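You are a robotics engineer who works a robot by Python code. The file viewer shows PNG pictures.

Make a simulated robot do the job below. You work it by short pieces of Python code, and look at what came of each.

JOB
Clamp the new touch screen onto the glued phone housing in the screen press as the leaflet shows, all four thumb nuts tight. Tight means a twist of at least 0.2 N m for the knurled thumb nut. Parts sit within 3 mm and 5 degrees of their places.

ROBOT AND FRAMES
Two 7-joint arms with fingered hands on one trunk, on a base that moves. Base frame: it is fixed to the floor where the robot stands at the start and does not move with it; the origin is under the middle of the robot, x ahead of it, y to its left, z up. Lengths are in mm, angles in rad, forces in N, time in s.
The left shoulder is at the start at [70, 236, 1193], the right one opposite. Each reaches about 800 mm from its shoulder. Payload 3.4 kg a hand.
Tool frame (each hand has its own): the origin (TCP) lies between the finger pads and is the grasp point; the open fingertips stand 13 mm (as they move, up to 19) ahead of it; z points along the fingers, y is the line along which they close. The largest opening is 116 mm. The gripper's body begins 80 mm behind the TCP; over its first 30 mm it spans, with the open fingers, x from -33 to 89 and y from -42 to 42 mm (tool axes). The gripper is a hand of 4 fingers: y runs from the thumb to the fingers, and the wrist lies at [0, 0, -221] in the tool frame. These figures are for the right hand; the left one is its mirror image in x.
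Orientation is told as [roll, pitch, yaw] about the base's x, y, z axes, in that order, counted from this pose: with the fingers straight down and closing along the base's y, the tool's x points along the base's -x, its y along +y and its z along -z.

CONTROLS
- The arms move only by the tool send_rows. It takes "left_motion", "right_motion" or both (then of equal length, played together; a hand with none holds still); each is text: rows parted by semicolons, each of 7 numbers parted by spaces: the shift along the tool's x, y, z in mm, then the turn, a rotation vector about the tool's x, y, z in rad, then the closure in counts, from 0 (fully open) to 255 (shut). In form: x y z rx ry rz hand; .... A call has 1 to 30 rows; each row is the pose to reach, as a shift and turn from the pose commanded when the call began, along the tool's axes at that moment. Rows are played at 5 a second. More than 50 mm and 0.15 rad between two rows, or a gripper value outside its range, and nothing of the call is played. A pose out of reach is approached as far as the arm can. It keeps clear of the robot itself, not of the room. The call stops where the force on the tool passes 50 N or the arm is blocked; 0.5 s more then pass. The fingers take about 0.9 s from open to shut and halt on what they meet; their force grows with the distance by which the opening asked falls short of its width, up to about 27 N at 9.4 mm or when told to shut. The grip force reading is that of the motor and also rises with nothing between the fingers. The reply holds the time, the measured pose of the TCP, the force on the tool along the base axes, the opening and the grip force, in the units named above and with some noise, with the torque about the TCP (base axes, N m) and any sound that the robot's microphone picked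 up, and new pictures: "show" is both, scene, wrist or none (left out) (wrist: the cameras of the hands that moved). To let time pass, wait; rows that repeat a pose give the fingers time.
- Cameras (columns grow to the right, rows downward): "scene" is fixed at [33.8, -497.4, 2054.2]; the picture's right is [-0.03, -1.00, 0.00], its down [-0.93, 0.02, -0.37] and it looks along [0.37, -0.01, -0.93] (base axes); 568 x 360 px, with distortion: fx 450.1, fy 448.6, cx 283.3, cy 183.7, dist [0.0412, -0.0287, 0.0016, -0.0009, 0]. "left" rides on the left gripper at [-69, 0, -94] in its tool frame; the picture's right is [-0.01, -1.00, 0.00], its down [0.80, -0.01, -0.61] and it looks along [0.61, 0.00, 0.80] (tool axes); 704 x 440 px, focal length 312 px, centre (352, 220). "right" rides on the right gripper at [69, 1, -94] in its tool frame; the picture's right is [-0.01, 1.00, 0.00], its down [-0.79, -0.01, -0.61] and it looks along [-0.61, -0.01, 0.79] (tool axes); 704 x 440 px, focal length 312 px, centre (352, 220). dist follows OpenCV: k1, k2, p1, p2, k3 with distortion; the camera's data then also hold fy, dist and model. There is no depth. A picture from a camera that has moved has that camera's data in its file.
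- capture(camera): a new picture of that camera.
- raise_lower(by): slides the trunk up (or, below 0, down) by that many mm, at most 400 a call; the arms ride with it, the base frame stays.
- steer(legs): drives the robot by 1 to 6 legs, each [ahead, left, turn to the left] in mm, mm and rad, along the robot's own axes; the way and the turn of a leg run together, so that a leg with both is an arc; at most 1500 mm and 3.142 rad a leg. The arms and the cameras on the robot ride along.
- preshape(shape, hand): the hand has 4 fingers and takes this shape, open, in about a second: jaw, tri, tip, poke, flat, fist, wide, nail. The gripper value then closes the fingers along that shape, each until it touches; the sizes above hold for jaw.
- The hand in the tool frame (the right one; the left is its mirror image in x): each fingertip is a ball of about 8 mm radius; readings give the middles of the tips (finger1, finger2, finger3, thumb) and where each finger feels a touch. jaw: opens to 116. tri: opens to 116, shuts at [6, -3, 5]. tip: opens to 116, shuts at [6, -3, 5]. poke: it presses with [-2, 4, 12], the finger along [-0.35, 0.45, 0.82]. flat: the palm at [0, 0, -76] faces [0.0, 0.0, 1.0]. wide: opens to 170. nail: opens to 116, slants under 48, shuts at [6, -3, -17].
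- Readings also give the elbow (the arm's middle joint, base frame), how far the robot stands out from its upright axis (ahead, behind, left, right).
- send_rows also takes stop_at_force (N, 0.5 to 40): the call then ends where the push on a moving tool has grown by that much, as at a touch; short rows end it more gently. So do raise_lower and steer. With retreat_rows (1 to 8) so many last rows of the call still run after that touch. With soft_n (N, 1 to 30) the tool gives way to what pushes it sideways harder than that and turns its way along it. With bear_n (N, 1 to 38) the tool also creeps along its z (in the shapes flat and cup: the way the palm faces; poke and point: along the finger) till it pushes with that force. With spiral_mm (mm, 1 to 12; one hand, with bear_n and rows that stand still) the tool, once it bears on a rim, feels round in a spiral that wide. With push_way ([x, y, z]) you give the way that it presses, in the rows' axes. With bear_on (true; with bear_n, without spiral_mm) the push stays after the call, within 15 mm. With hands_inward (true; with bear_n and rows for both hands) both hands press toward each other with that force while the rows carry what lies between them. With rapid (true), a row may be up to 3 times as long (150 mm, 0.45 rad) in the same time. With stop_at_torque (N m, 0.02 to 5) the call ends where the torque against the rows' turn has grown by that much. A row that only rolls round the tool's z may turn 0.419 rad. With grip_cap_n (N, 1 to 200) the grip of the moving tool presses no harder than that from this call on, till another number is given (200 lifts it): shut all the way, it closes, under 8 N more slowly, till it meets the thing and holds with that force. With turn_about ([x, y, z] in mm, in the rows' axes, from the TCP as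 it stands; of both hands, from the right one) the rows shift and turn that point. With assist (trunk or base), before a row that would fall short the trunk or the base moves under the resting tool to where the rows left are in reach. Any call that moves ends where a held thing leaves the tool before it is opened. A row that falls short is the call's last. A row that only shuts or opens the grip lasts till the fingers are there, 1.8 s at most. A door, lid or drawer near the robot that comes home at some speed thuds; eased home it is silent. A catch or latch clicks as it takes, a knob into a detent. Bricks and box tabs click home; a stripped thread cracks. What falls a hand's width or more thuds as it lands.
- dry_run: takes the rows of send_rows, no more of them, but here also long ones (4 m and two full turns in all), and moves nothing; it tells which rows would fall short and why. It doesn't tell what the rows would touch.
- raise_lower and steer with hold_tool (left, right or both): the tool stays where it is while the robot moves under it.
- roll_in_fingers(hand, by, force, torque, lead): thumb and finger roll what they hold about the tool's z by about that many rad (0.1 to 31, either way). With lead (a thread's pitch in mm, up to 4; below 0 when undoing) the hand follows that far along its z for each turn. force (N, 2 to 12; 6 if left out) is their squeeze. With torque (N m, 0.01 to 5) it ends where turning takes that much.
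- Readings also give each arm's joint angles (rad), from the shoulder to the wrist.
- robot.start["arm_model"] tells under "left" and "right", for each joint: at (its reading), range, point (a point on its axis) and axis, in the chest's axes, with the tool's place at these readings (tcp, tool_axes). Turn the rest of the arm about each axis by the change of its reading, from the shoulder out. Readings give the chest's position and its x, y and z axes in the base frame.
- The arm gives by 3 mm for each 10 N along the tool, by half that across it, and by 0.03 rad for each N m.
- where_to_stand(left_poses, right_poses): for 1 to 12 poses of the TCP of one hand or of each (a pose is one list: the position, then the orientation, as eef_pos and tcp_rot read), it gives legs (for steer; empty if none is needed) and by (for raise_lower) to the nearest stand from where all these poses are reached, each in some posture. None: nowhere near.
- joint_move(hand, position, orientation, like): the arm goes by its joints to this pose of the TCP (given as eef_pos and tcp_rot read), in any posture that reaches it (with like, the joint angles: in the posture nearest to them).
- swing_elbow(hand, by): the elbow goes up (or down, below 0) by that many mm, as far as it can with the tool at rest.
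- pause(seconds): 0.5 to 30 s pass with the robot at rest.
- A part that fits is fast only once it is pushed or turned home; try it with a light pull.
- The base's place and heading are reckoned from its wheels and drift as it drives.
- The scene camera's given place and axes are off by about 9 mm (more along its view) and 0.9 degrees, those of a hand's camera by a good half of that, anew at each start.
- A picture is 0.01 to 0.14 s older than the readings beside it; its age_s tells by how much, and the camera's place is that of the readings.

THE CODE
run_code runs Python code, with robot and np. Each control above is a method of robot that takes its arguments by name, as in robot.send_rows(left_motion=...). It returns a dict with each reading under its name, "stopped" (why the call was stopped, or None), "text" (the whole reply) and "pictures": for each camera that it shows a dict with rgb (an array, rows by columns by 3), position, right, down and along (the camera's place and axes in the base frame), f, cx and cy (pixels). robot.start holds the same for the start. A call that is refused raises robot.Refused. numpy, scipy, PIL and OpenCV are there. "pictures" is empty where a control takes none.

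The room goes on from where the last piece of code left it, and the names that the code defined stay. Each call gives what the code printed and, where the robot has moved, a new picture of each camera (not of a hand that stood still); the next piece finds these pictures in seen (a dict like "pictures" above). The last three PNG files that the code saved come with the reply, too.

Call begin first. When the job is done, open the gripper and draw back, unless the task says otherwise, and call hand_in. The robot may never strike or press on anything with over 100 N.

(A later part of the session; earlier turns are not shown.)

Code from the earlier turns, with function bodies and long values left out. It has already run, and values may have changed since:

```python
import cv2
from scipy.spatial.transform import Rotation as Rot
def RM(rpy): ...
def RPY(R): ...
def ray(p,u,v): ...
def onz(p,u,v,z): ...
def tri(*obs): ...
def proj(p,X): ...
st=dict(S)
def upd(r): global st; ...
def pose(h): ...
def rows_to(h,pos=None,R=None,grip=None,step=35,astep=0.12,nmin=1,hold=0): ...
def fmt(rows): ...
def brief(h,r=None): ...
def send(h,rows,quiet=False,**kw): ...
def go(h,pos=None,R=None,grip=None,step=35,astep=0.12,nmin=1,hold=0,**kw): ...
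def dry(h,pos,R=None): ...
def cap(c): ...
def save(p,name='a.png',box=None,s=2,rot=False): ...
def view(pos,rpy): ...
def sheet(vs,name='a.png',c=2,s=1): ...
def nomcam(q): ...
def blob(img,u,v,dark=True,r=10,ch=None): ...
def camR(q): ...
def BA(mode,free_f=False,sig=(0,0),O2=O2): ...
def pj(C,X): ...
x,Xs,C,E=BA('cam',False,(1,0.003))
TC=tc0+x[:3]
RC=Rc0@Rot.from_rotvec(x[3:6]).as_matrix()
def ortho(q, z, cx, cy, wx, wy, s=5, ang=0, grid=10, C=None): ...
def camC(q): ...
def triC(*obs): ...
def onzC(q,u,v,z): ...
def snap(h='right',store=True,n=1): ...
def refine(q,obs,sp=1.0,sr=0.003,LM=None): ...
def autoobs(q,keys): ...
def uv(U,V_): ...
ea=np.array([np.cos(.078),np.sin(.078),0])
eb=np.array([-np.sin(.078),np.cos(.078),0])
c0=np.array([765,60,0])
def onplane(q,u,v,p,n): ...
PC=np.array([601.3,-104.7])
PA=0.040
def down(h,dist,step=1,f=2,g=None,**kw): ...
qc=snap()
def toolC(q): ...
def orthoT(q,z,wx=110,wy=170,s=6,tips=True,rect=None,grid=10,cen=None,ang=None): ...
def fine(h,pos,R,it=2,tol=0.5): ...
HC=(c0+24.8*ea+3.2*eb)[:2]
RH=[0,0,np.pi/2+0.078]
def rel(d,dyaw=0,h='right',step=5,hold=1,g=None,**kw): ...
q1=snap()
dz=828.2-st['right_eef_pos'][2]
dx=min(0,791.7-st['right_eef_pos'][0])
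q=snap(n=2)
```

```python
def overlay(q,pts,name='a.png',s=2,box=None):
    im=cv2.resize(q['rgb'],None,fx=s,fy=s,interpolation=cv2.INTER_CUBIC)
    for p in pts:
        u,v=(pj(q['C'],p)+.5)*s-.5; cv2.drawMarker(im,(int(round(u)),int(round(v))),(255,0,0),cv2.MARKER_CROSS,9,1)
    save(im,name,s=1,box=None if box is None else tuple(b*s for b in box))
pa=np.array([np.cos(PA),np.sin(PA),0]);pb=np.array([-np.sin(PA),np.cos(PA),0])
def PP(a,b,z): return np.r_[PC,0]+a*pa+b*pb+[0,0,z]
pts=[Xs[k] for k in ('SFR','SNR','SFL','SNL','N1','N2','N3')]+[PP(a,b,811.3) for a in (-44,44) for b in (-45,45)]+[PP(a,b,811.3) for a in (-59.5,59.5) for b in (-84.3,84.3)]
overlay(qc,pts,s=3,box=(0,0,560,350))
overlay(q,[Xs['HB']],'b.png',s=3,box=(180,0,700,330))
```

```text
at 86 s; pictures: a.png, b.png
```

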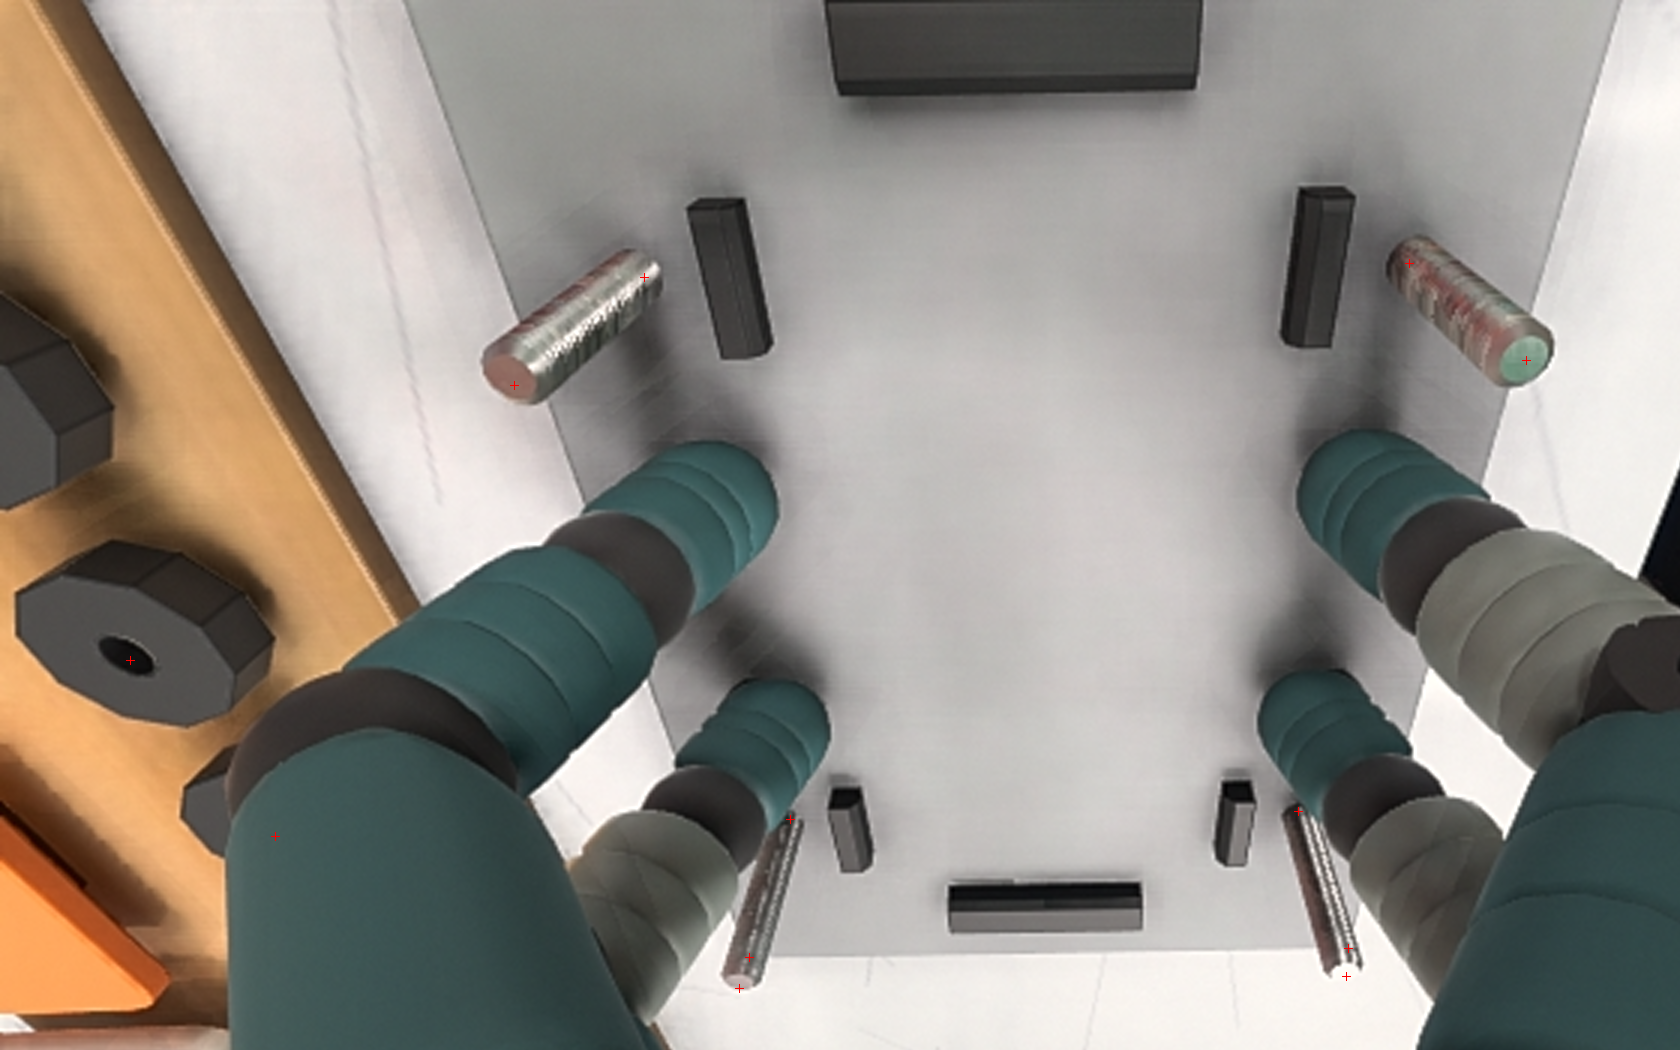

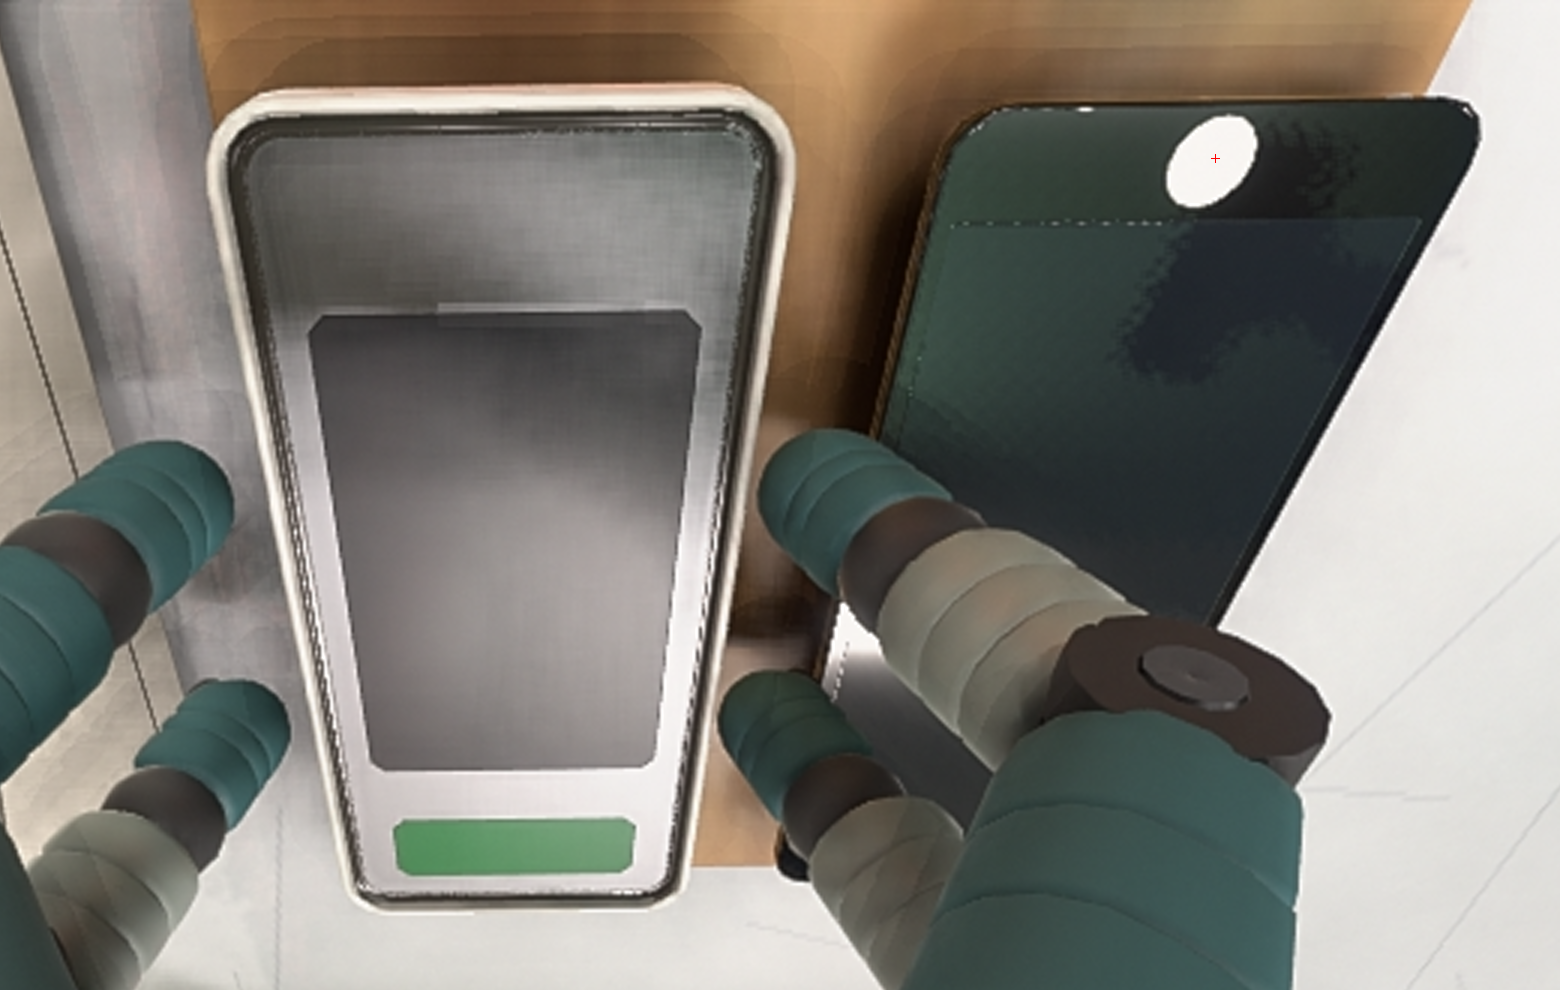

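```python
def upd(r):
    global st
    if 'time_s' in r: st={k:v for k,v in r.items() if k!='pictures'}
    return r
def brief(h,r=None):
    r=r or st
    print(h,'t',r['time_s'],'pos',r[h+'_eef_pos'],'rot',r[h+'_tcp_rot'],'F',r[h+'_force'],'T',r[h+'_torque'],'gap',r[h+'_finger_gap'],'gf',r[h+'_grasp_force'],'touch',r.get(h+'_touch'),'stopped',r.get('stopped'))
    ex=[l for l in r.get('text','').split('\n') if not l.startswith(('time_s','left_','right_','trunk travel','robot x','stands out','chest','stopped in','right joints','left joints'))]
    if ex: print('   ',ex)
r=rel([0,0,-1.3],step=0.7,stop_at_force=2.5)
r=send('right',[[0]*6+[150]]*2,grip_cap_n=10)
q=snap(n=2); brief('right'); print(st['right_fingertips']); save(orthoT(q,821.3,rect=(58,124)),s=1.3)
```

```text
right t 86.9 pos [791.3, 65.8, 827.8] rot [-0.005, -0.001, 1.653] F [0.5, -0.5, 0.3] T [-0.02, 0.01, 0.01] gap 63.9 gf 0.2 touch None stopped None
right t 88.1 pos [791.2, 65.8, 827.6] rot [-0.005, -0.003, 1.655] F [0.0, -0.2, 0.4] T [0.03, 0.01, 0.02] gap 53.8 gf 10.5 touch [[19.2, 30.2, 4.9], [-18.7, 29.7, 4.9], [-18.7, -29.0, 4.6], [18.3, -28.2, 4.2]] stopped None
right t 88.6 pos [791.2, 65.8, 827.6] rot [-0.005, -0.003, 1.653] F [0.0, 0.4, -0.7] T [0.0, 0.03, 0.0] gap 53.8 gf 9.9 touch [[18.9, 29.6, 4.9], [-19.5, 30.5, 5.2], [-18.5, -28.9, 5.3], [19.3, -29.4, 4.0]] stopped None
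[[18.9, 35.4, 4.8], [-19.2, 35.3, 5.0], [-19.0, -34.5, 5.0], [19.0, -33.2, 4.2]]
at 89 s; pictures: scene, right, a.png
```

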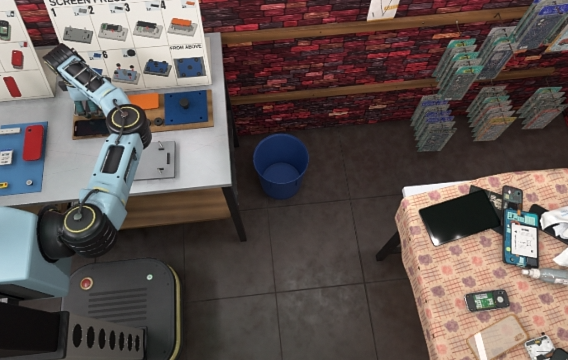

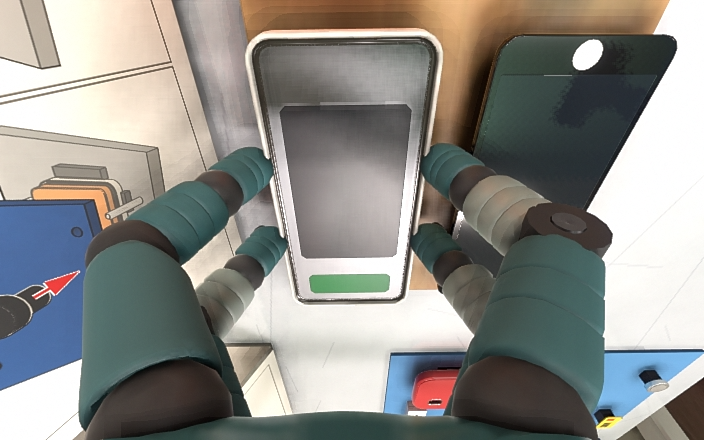

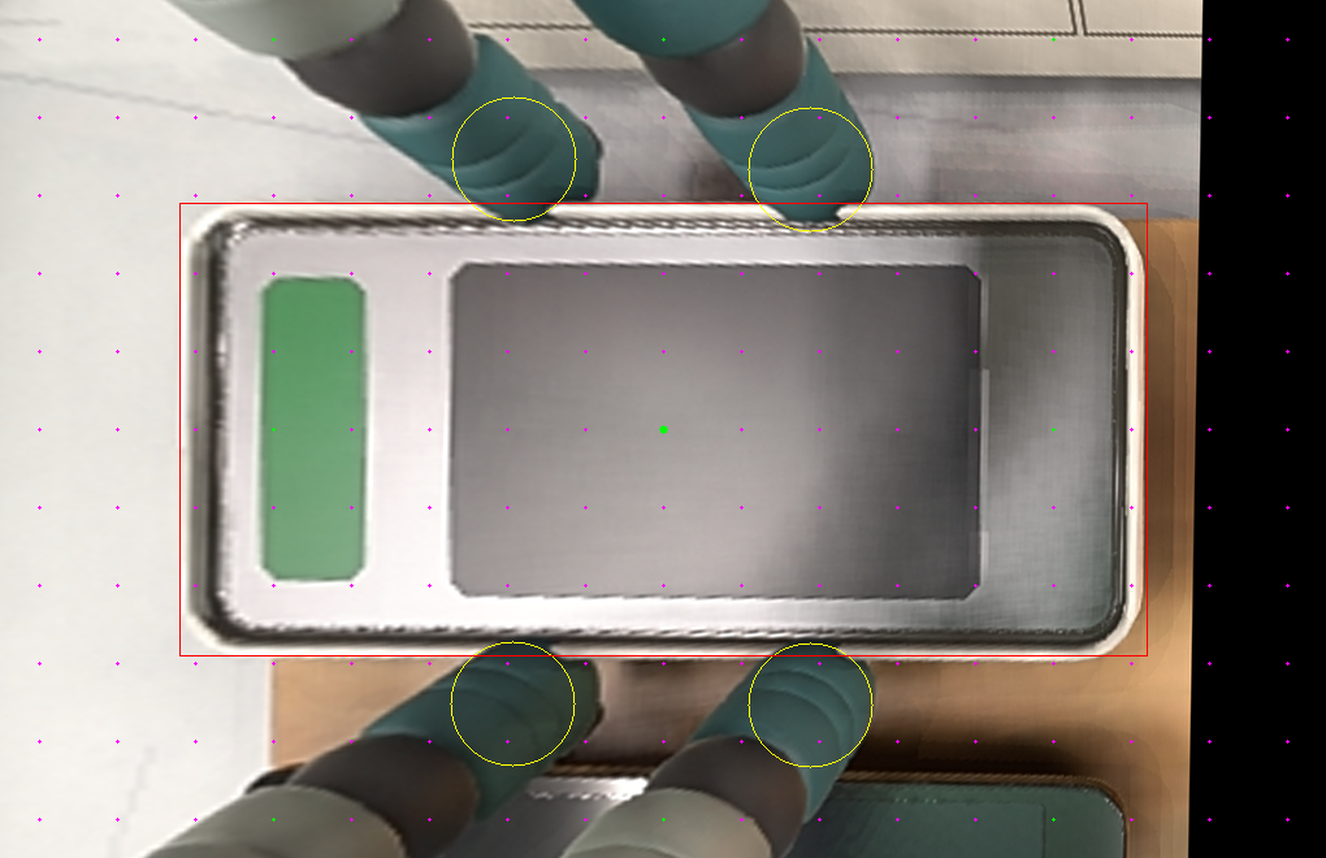

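```python
qg=q
r=rel([0,0,12],step=3)
q=snap(n=2); brief('right'); print(st['right_fingertips'])
sheet([qg,q])
```

```text
right t 89.9 pos [791.0, 65.2, 839.4] rot [-0.005, -0.001, 1.653] F [-0.7, -0.2, -1.4] T [0.02, 0.0, 0.0] gap 53.8 gf 9.3 touch [[19.6, 30.3, 5.3], [-18.8, 29.8, 5.9], [-19.3, -27.9, 4.9], [18.9, -29.2, 3.3]] stopped None
right t 90.3 pos [791.1, 65.2, 839.5] rot [-0.005, -0.001, 1.653] F [-0.7, -0.1, -0.5] T [-0.02, 0.01, 0.04] gap 53.8 gf 10.2 touch [[18.3, 29.3, 4.5], [-19.3, 30.3, 4.6], [-19.4, -28.9, 4.3], [19.5, -29.5, 4.2]] stopped None
[[18.9, 35.4, 4.8], [-19.2, 35.3, 5.0], [-19.0, -34.5, 5.0], [19.0, -33.2, 4.2]]
at 90 s; pictures: scene, right, a.png
```

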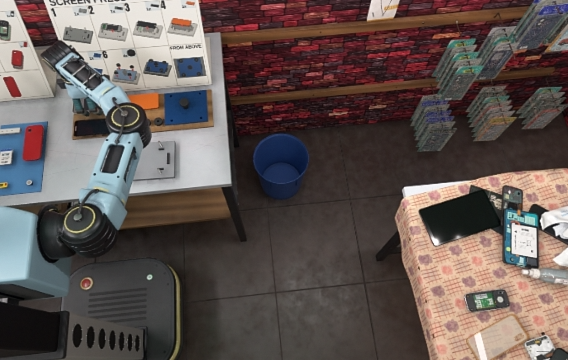

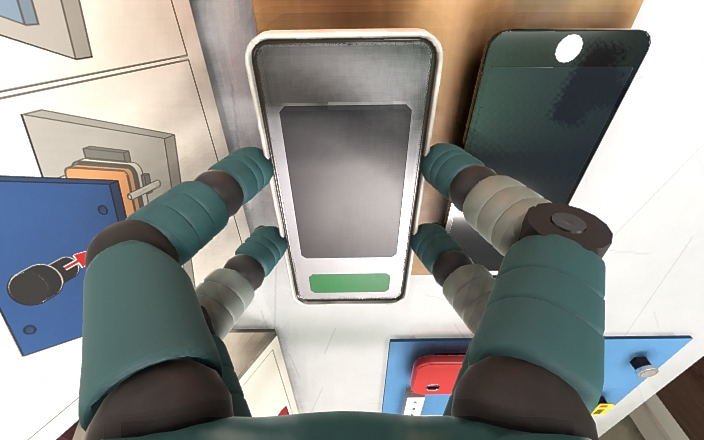

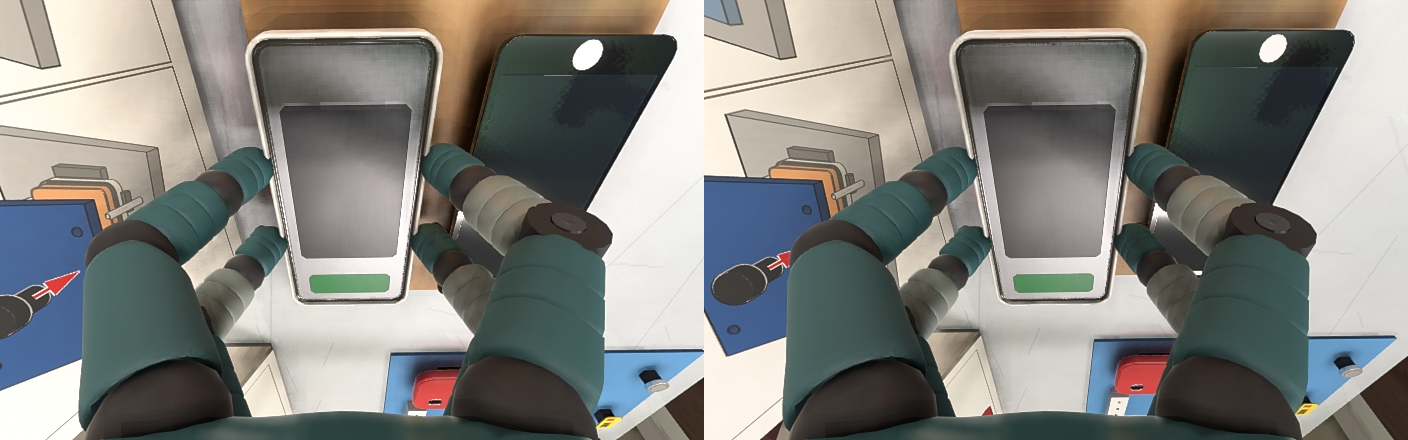

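```python
RP=[0,0,np.pi/2+PA]
rel([0,0,45],step=10,quiet=True)
go('right',[PC[0]+1,PC[1]+1,884],RP,step=20,hold=1)
go('right',[PC[0]+1,PC[1]+1,850],RP,step=8,hold=1)
q=snap(n=2); brief('right'); print(toolC(q)[0])
overlay(q,[Xs[k] for k in ('SFR','SNR','SFL','SNL','N1','N2')],s=2)
```

```text
right t 95.1 pos [600.3, -105.1, 885.3] rot [0.006, -0.001, 1.611] F [-0.1, -0.8, 0.2] T [-0.01, 0.01, -0.01] gap 53.4 gf 10.3 touch [[19.0, 29.5, 4.4], [-19.1, 30.6, 5.1], [-19.1, -29.2, 4.6], [19.9, -29.1, 3.7]] stopped None
right t 96.6 pos [602.0, -102.2, 849.8] rot [-0.001, -0.001, 1.611] F [-1.2, -0.2, -0.8] T [-0.01, -0.01, -0.02] gap 53.4 gf 9.7 touch [[18.7, 29.6, 4.9], [-19.2, 29.7, 4.3], [-18.3, -28.6, 4.5], [19.2, -29.0, 3.9]] stopped None
right t 97.5 pos [601.8, -102.3, 849.8] rot [-0.001, -0.001, 1.611] F [-0.3, -0.6, -1.2] T [0.03, -0.03, 0.0] gap 53.4 gf 9.7 touch [[19.1, 30.3, 4.5], [-19.3, 29.3, 5.2], [-19.0, -29.5, 5.7], [18.5, -29.4, 3.0]] stopped None
[ 601.011 -103.444  850.458]
at 98 s; pictures: scene, right, a.png
```

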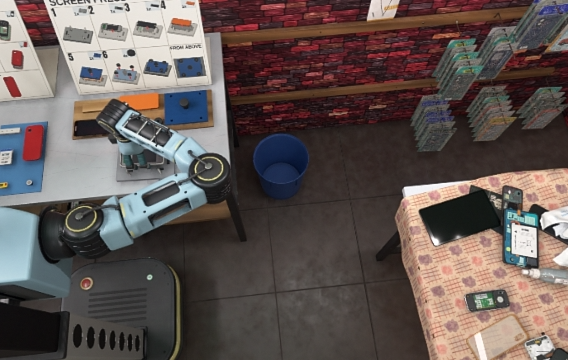

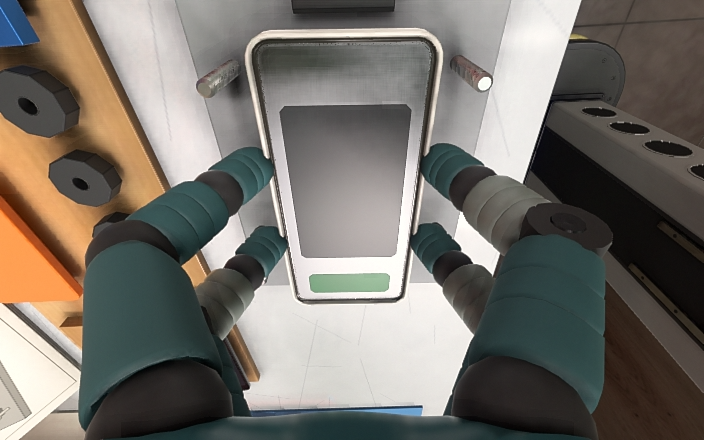

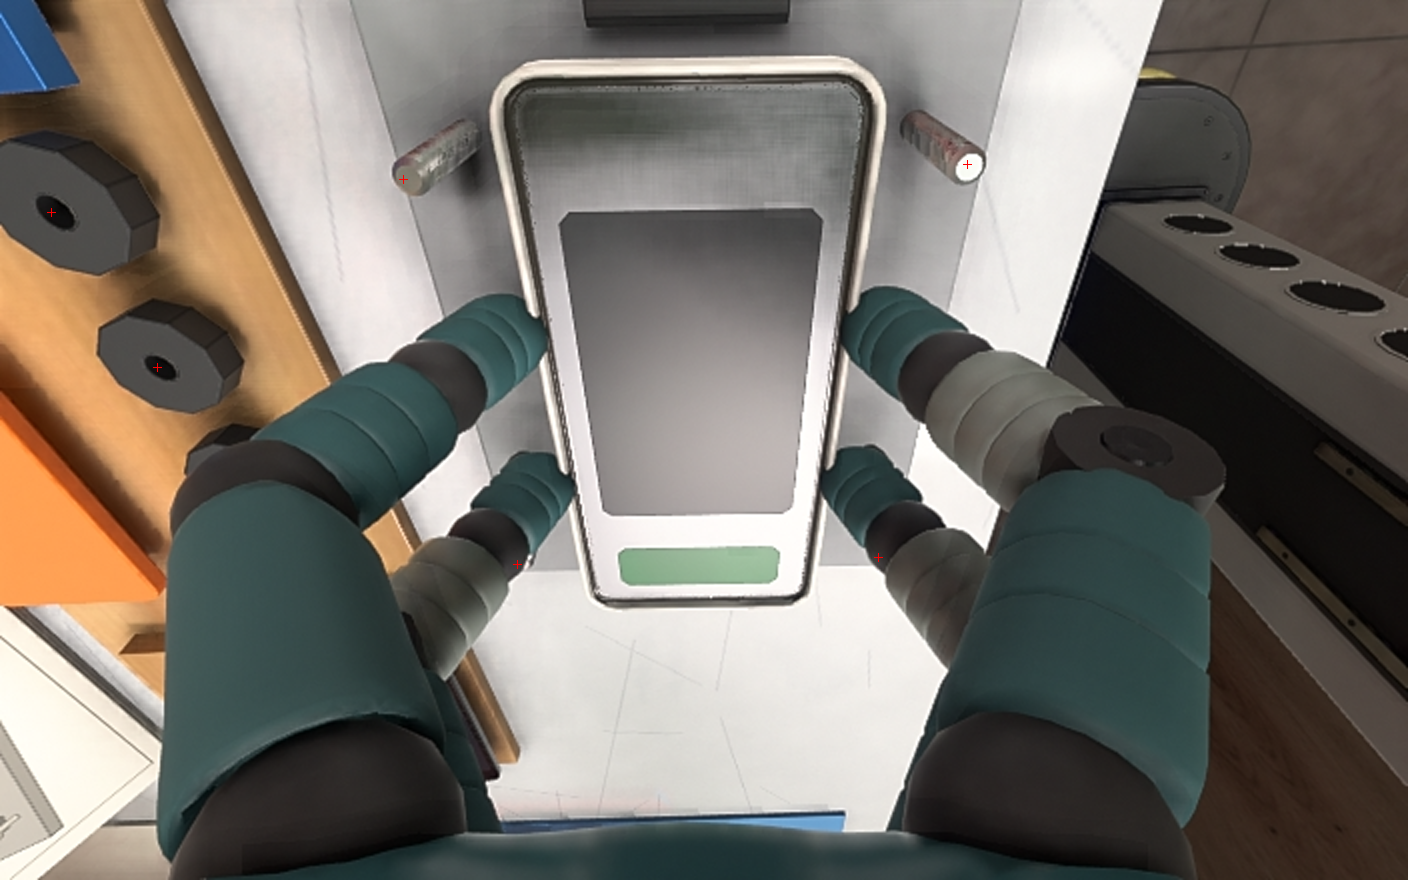

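```python
for k,(a,b) in dict(SFR=(44,-45),SNR=(-44,-45),SFL=(44,45),SNL=(-44,45)).items(): Xs[k]=PP(a,b,843.9)
r=rel([0,-1,-14],step=3,stop_at_force=3)
q=snap(n=2); print(toolC(q)[0])
def tiles_at(q,keys,R=20,s=8):
    T=[]
    for k in keys:
        u,v=np.round(pj(q['C'],Xs[k]) if isinstance(k,str) else k)
        im=cv2.getRectSubPix(q['rgb'],(2*R+1,2*R+1),(float(u),float(v))); im=cv2.resize(im,None,fx=s,fy=s,interpolation=cv2.INTER_CUBIC)
        for g in range(-R,R+1,5):
            for h in range(-R,R+1,5): cv2.circle(im,((R+g)*s+s//2,(R+h)*s+s//2),2 if g==h==0 else 1,(255,0,0),-1)
        cv2.putText(im,f'{k if isinstance(k,str) else ""} {int(u)},{int(v)}',(2,14),0,0.5,(0,255,0),1); T.append(im)
    return T
sheet(tiles_at(q,['SFR','SNR','N1','N2']),'b.png',c=4)
save(orthoT(q,toolC(q)[0][2]-5.7,rect=(58.6,123.8),cen=PC,ang=PA,tips=False),s=1.3)
```

```text
right t 99.0 pos [602.3, -103.6, 837.4] rot [-0.001, -0.001, 1.611] F [0.3, 1.4, -2.2] T [0.0, -0.03, 0.02] gap 53.4 gf 10.1 touch [[18.5, 29.8, 5.1], [-18.5, 29.6, 4.8], [-18.9, -28.7, 5.0], [19.1, -28.7, 4.0]] stopped None
[ 602.135 -104.973  837.561]
at 100 s; pictures: scene, right, b.png, a.png
```

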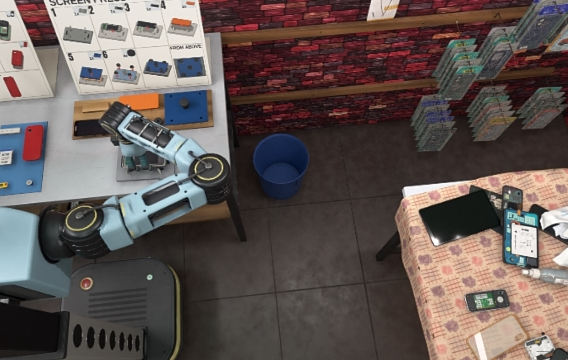

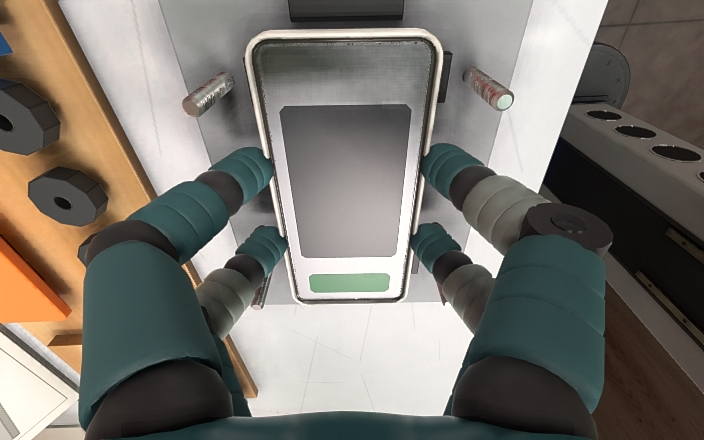

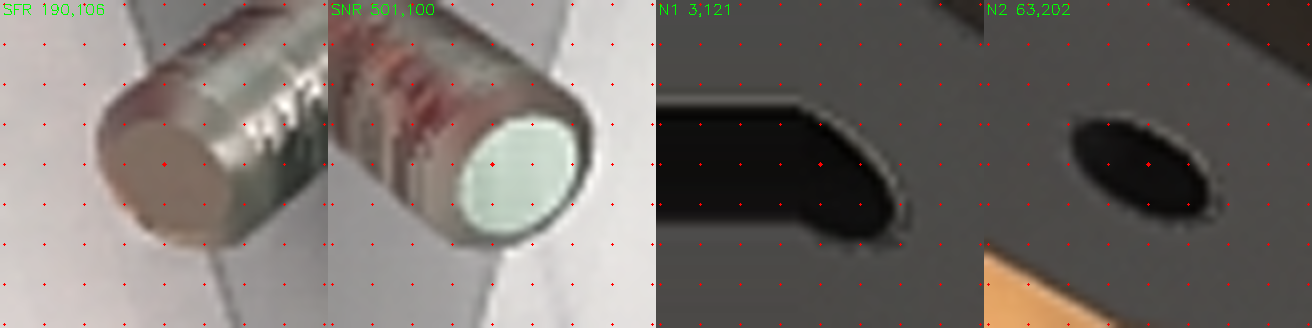

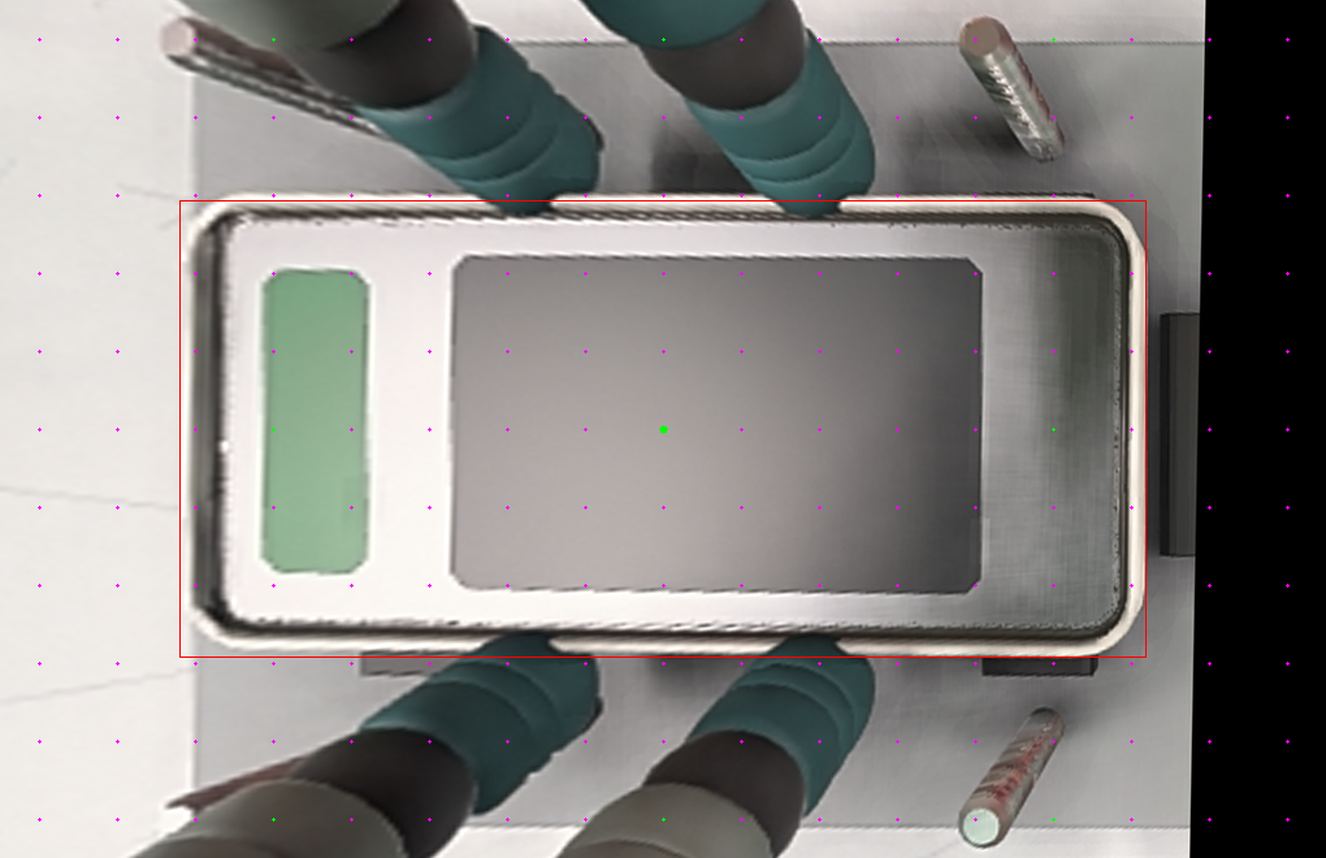

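```python
refine(q,dict(SFR=(190.0,108.5),SNR=(504.3,101.4),N2=(62.2,202.6)))
t,R=toolC(q); print(t,RPY(R))
save(orthoT(q,toolC(q)[0][2]-5.7,rect=(58.6,123.8),cen=PC,ang=PA,tips=False),s=1.3)
```

```text
refine [ 0.437 -0.011 -1.244  0.005 -0.001 -0.   ] res [ 0.038 -0.498 -0.078  0.17   0.045  0.369]
[ 602.572 -104.984  836.318] [-0.005 -0.004  1.609]
at 100 s; pictures: a.png
```

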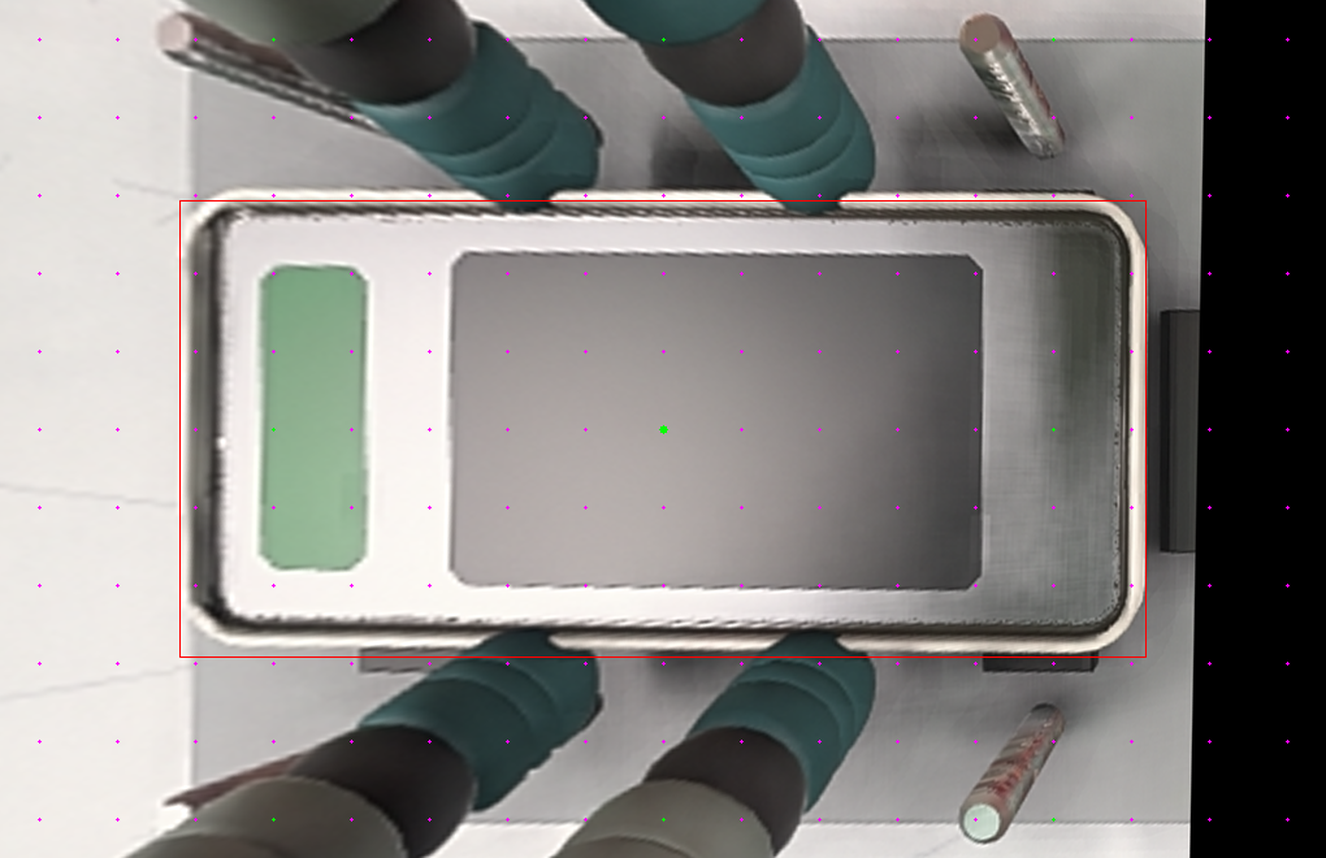

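```python
r=rel(-1.3*pa+[0,0,-4],dyaw=0.005,step=1.5,stop_at_force=3)
q=snap(); print(toolC(q)[0])
r=down('right',8,0.7,2.5)
q=snap(n=2); brief('right'); print(toolC(q)[0])
sheet(tiles_at(q,['SFR','SNR','N2']),'b.png',c=4)
save(orthoT(q,toolC(q)[0][2]-5.7,rect=(58.6,123.8),cen=PC,ang=PA,tips=False),s=1.3)
```

```text
right t 100.6 pos [601.0, -103.1, 832.3] rot [-0.001, -0.001, 1.611] F [0.1, 0.0, -1.1] T [0.0, 0.02, -0.01] gap 53.4 gf 10.4 touch [[18.6, 30.6, 5.2], [-19.3, 30.0, 5.7], [-19.1, -28.8, 5.2], [19.5, -28.6, 4.0]] stopped None
[ 601.275 -105.576  831.958]
right t 103.5 pos [601.9, -103.6, 828.5] rot [-0.001, -0.001, 1.611] F [0.3, -1.8, -0.4] T [0.02, 0.01, 0.01] gap 53.4 gf 9.5 touch [[18.6, 29.8, 4.6], [-19.7, 29.4, 5.5], [-18.6, -28.5, 4.6], [18.5, -29.2, 3.8]] stopped stopped in row 10 (right hand): the force on the tool changed by as much as was asked; the commanded pose now lies on the row's line, as far along as the tool got
right t 103.9 pos [601.9, -103.6, 828.6] rot [-0.001, -0.001, 1.611] F [0.9, -1.1, -0.5] T [0.0, 0.04, -0.01] gap 53.4 gf 9.8 touch [[19.4, 30.2, 4.6], [-18.5, 30.2, 5.1], [-19.4, -29.7, 5.4], [18.6, -29.0, 4.5]] stopped None
[ 601.228 -104.133  827.819]
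at 104 s; pictures: scene, right, b.png, a.png
```

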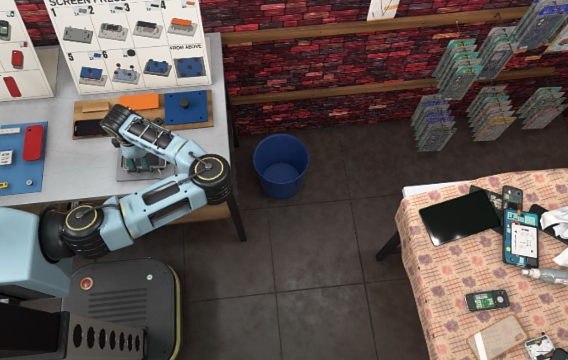

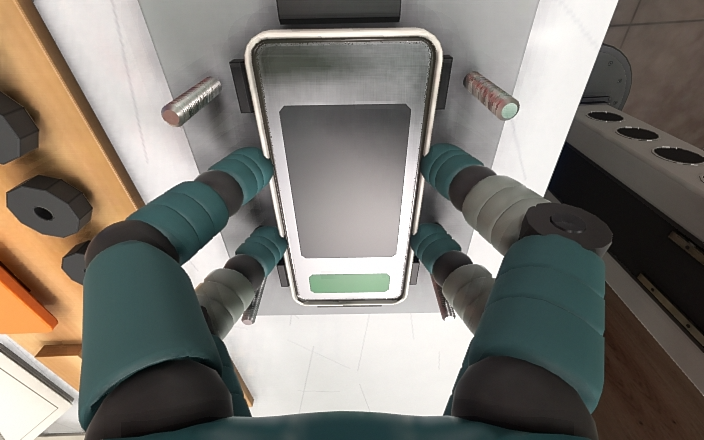

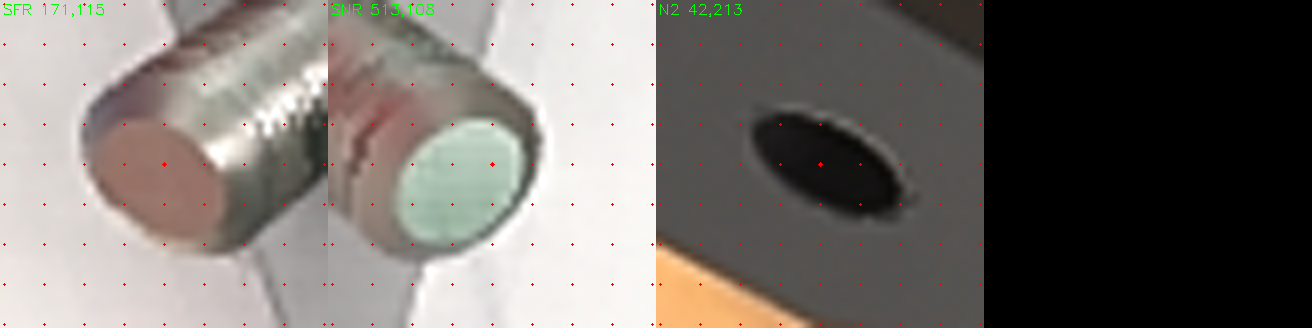

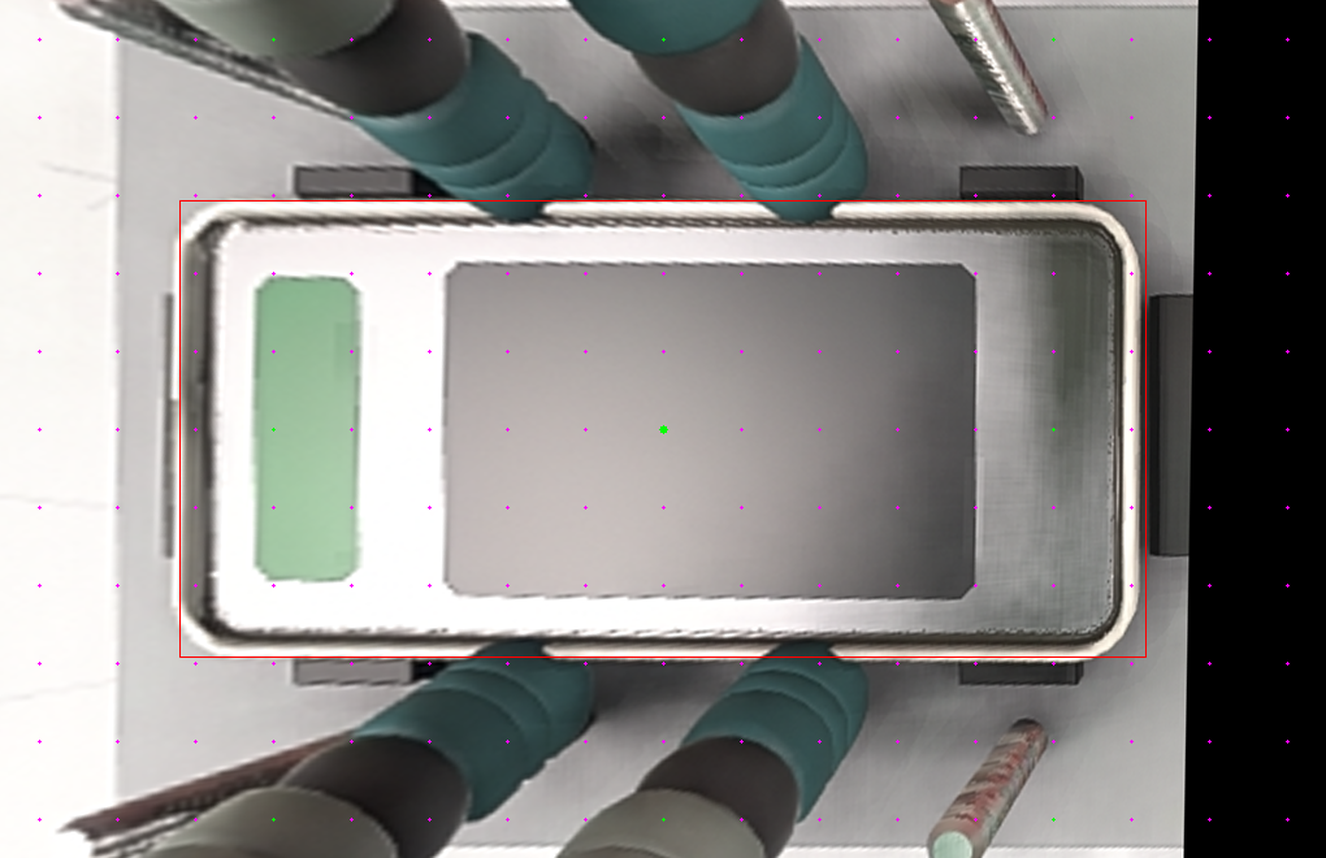

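```python
r=send('right',[[0.3*i/4,-0.4*i/4,0.6*i,0,0,0,150] for i in range(1,5)]+[[0.3,-0.4,2.4,0,0,0,150]]*2,stop_at_force=4)
q=snap(n=2); brief('right'); print(toolC(q)[0])
save(orthoT(q,toolC(q)[0][2]-5.7,rect=(58.6,123.8),cen=PC,ang=PA,tips=False),s=1.3)
```

```text
right t 105.6 pos [601.2, -104.4, 827.7] rot [-0.001, -0.001, 1.611] F [0.0, -0.6, -0.6] T [-0.01, 0.0, 0.04] gap 53.4 gf 10.6 touch [[19.1, 30.7, 5.2], [-18.6, 30.2, 4.7], [-19.4, -29.4, 5.1], [18.9, -28.5, 3.9]] stopped stopped in row 6 (right hand): the force on the tool changed by as much as was asked; the commanded pose now lies on the row's line, as far along as the tool got
right t 106.0 pos [601.2, -104.4, 827.7] rot [-0.001, -0.001, 1.611] F [0.0, -0.7, -1.1] T [0.01, 0.01, 0.01] gap 53.4 gf 10.0 touch [[19.2, 30.8, 5.0], [-19.2, 30.6, 4.7], [-18.9, -28.8, 5.4], [19.3, -29.2, 4.2]] stopped None
[ 601.003 -104.763  827.469]
at 106 s; pictures: scene, a.png
```

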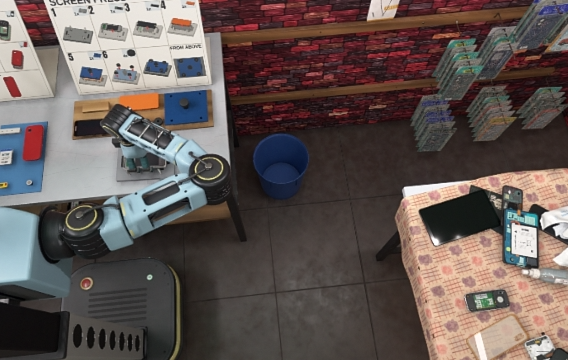

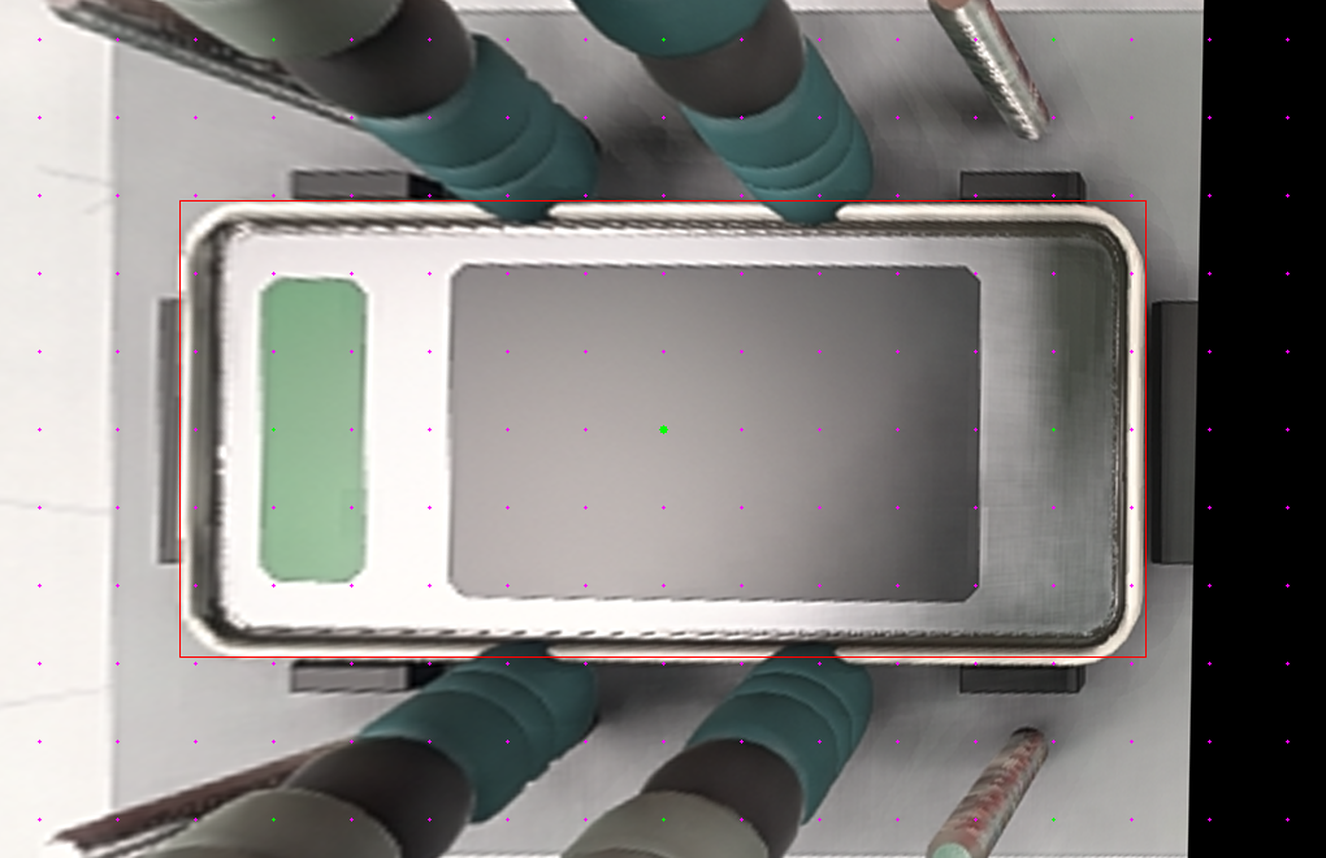

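```python
r=send('right',[[0,0,0,0,0,0,110]]*3)
q1=snap(n=2)
rel([0,0,30],step=6,quiet=True)
go('right',[PC[0],PC[1]-10,880],[0,0.25,np.pi/2+PA],hold=1)
q=snap(n=2)
save(orthoT(q1,818.6,rect=(58.6,123.8),cen=PC,ang=PA,tips=False),'a.png',s=1.2)
save(orthoT(q,818.6,rect=(58.6,123.8),cen=PC,ang=PA,tips=False),'b.png',s=1.2)
```

```text
right t 107.5 pos [601.0, -104.4, 827.4] rot [-0.001, -0.001, 1.611] F [-0.7, -0.5, 0.4] T [-0.01, 0.01, 0.02] gap 67.0 gf 0.0 touch None stopped None
right t 111.3 pos [600.9, -114.3, 879.9] rot [0.0, 0.248, 1.609] F [0.8, 0.3, 0.0] T [0.0, -0.03, -0.01] gap 66.2 gf 0.1 touch None stopped None
at 112 s; pictures: scene, right, a.png, b.png
```

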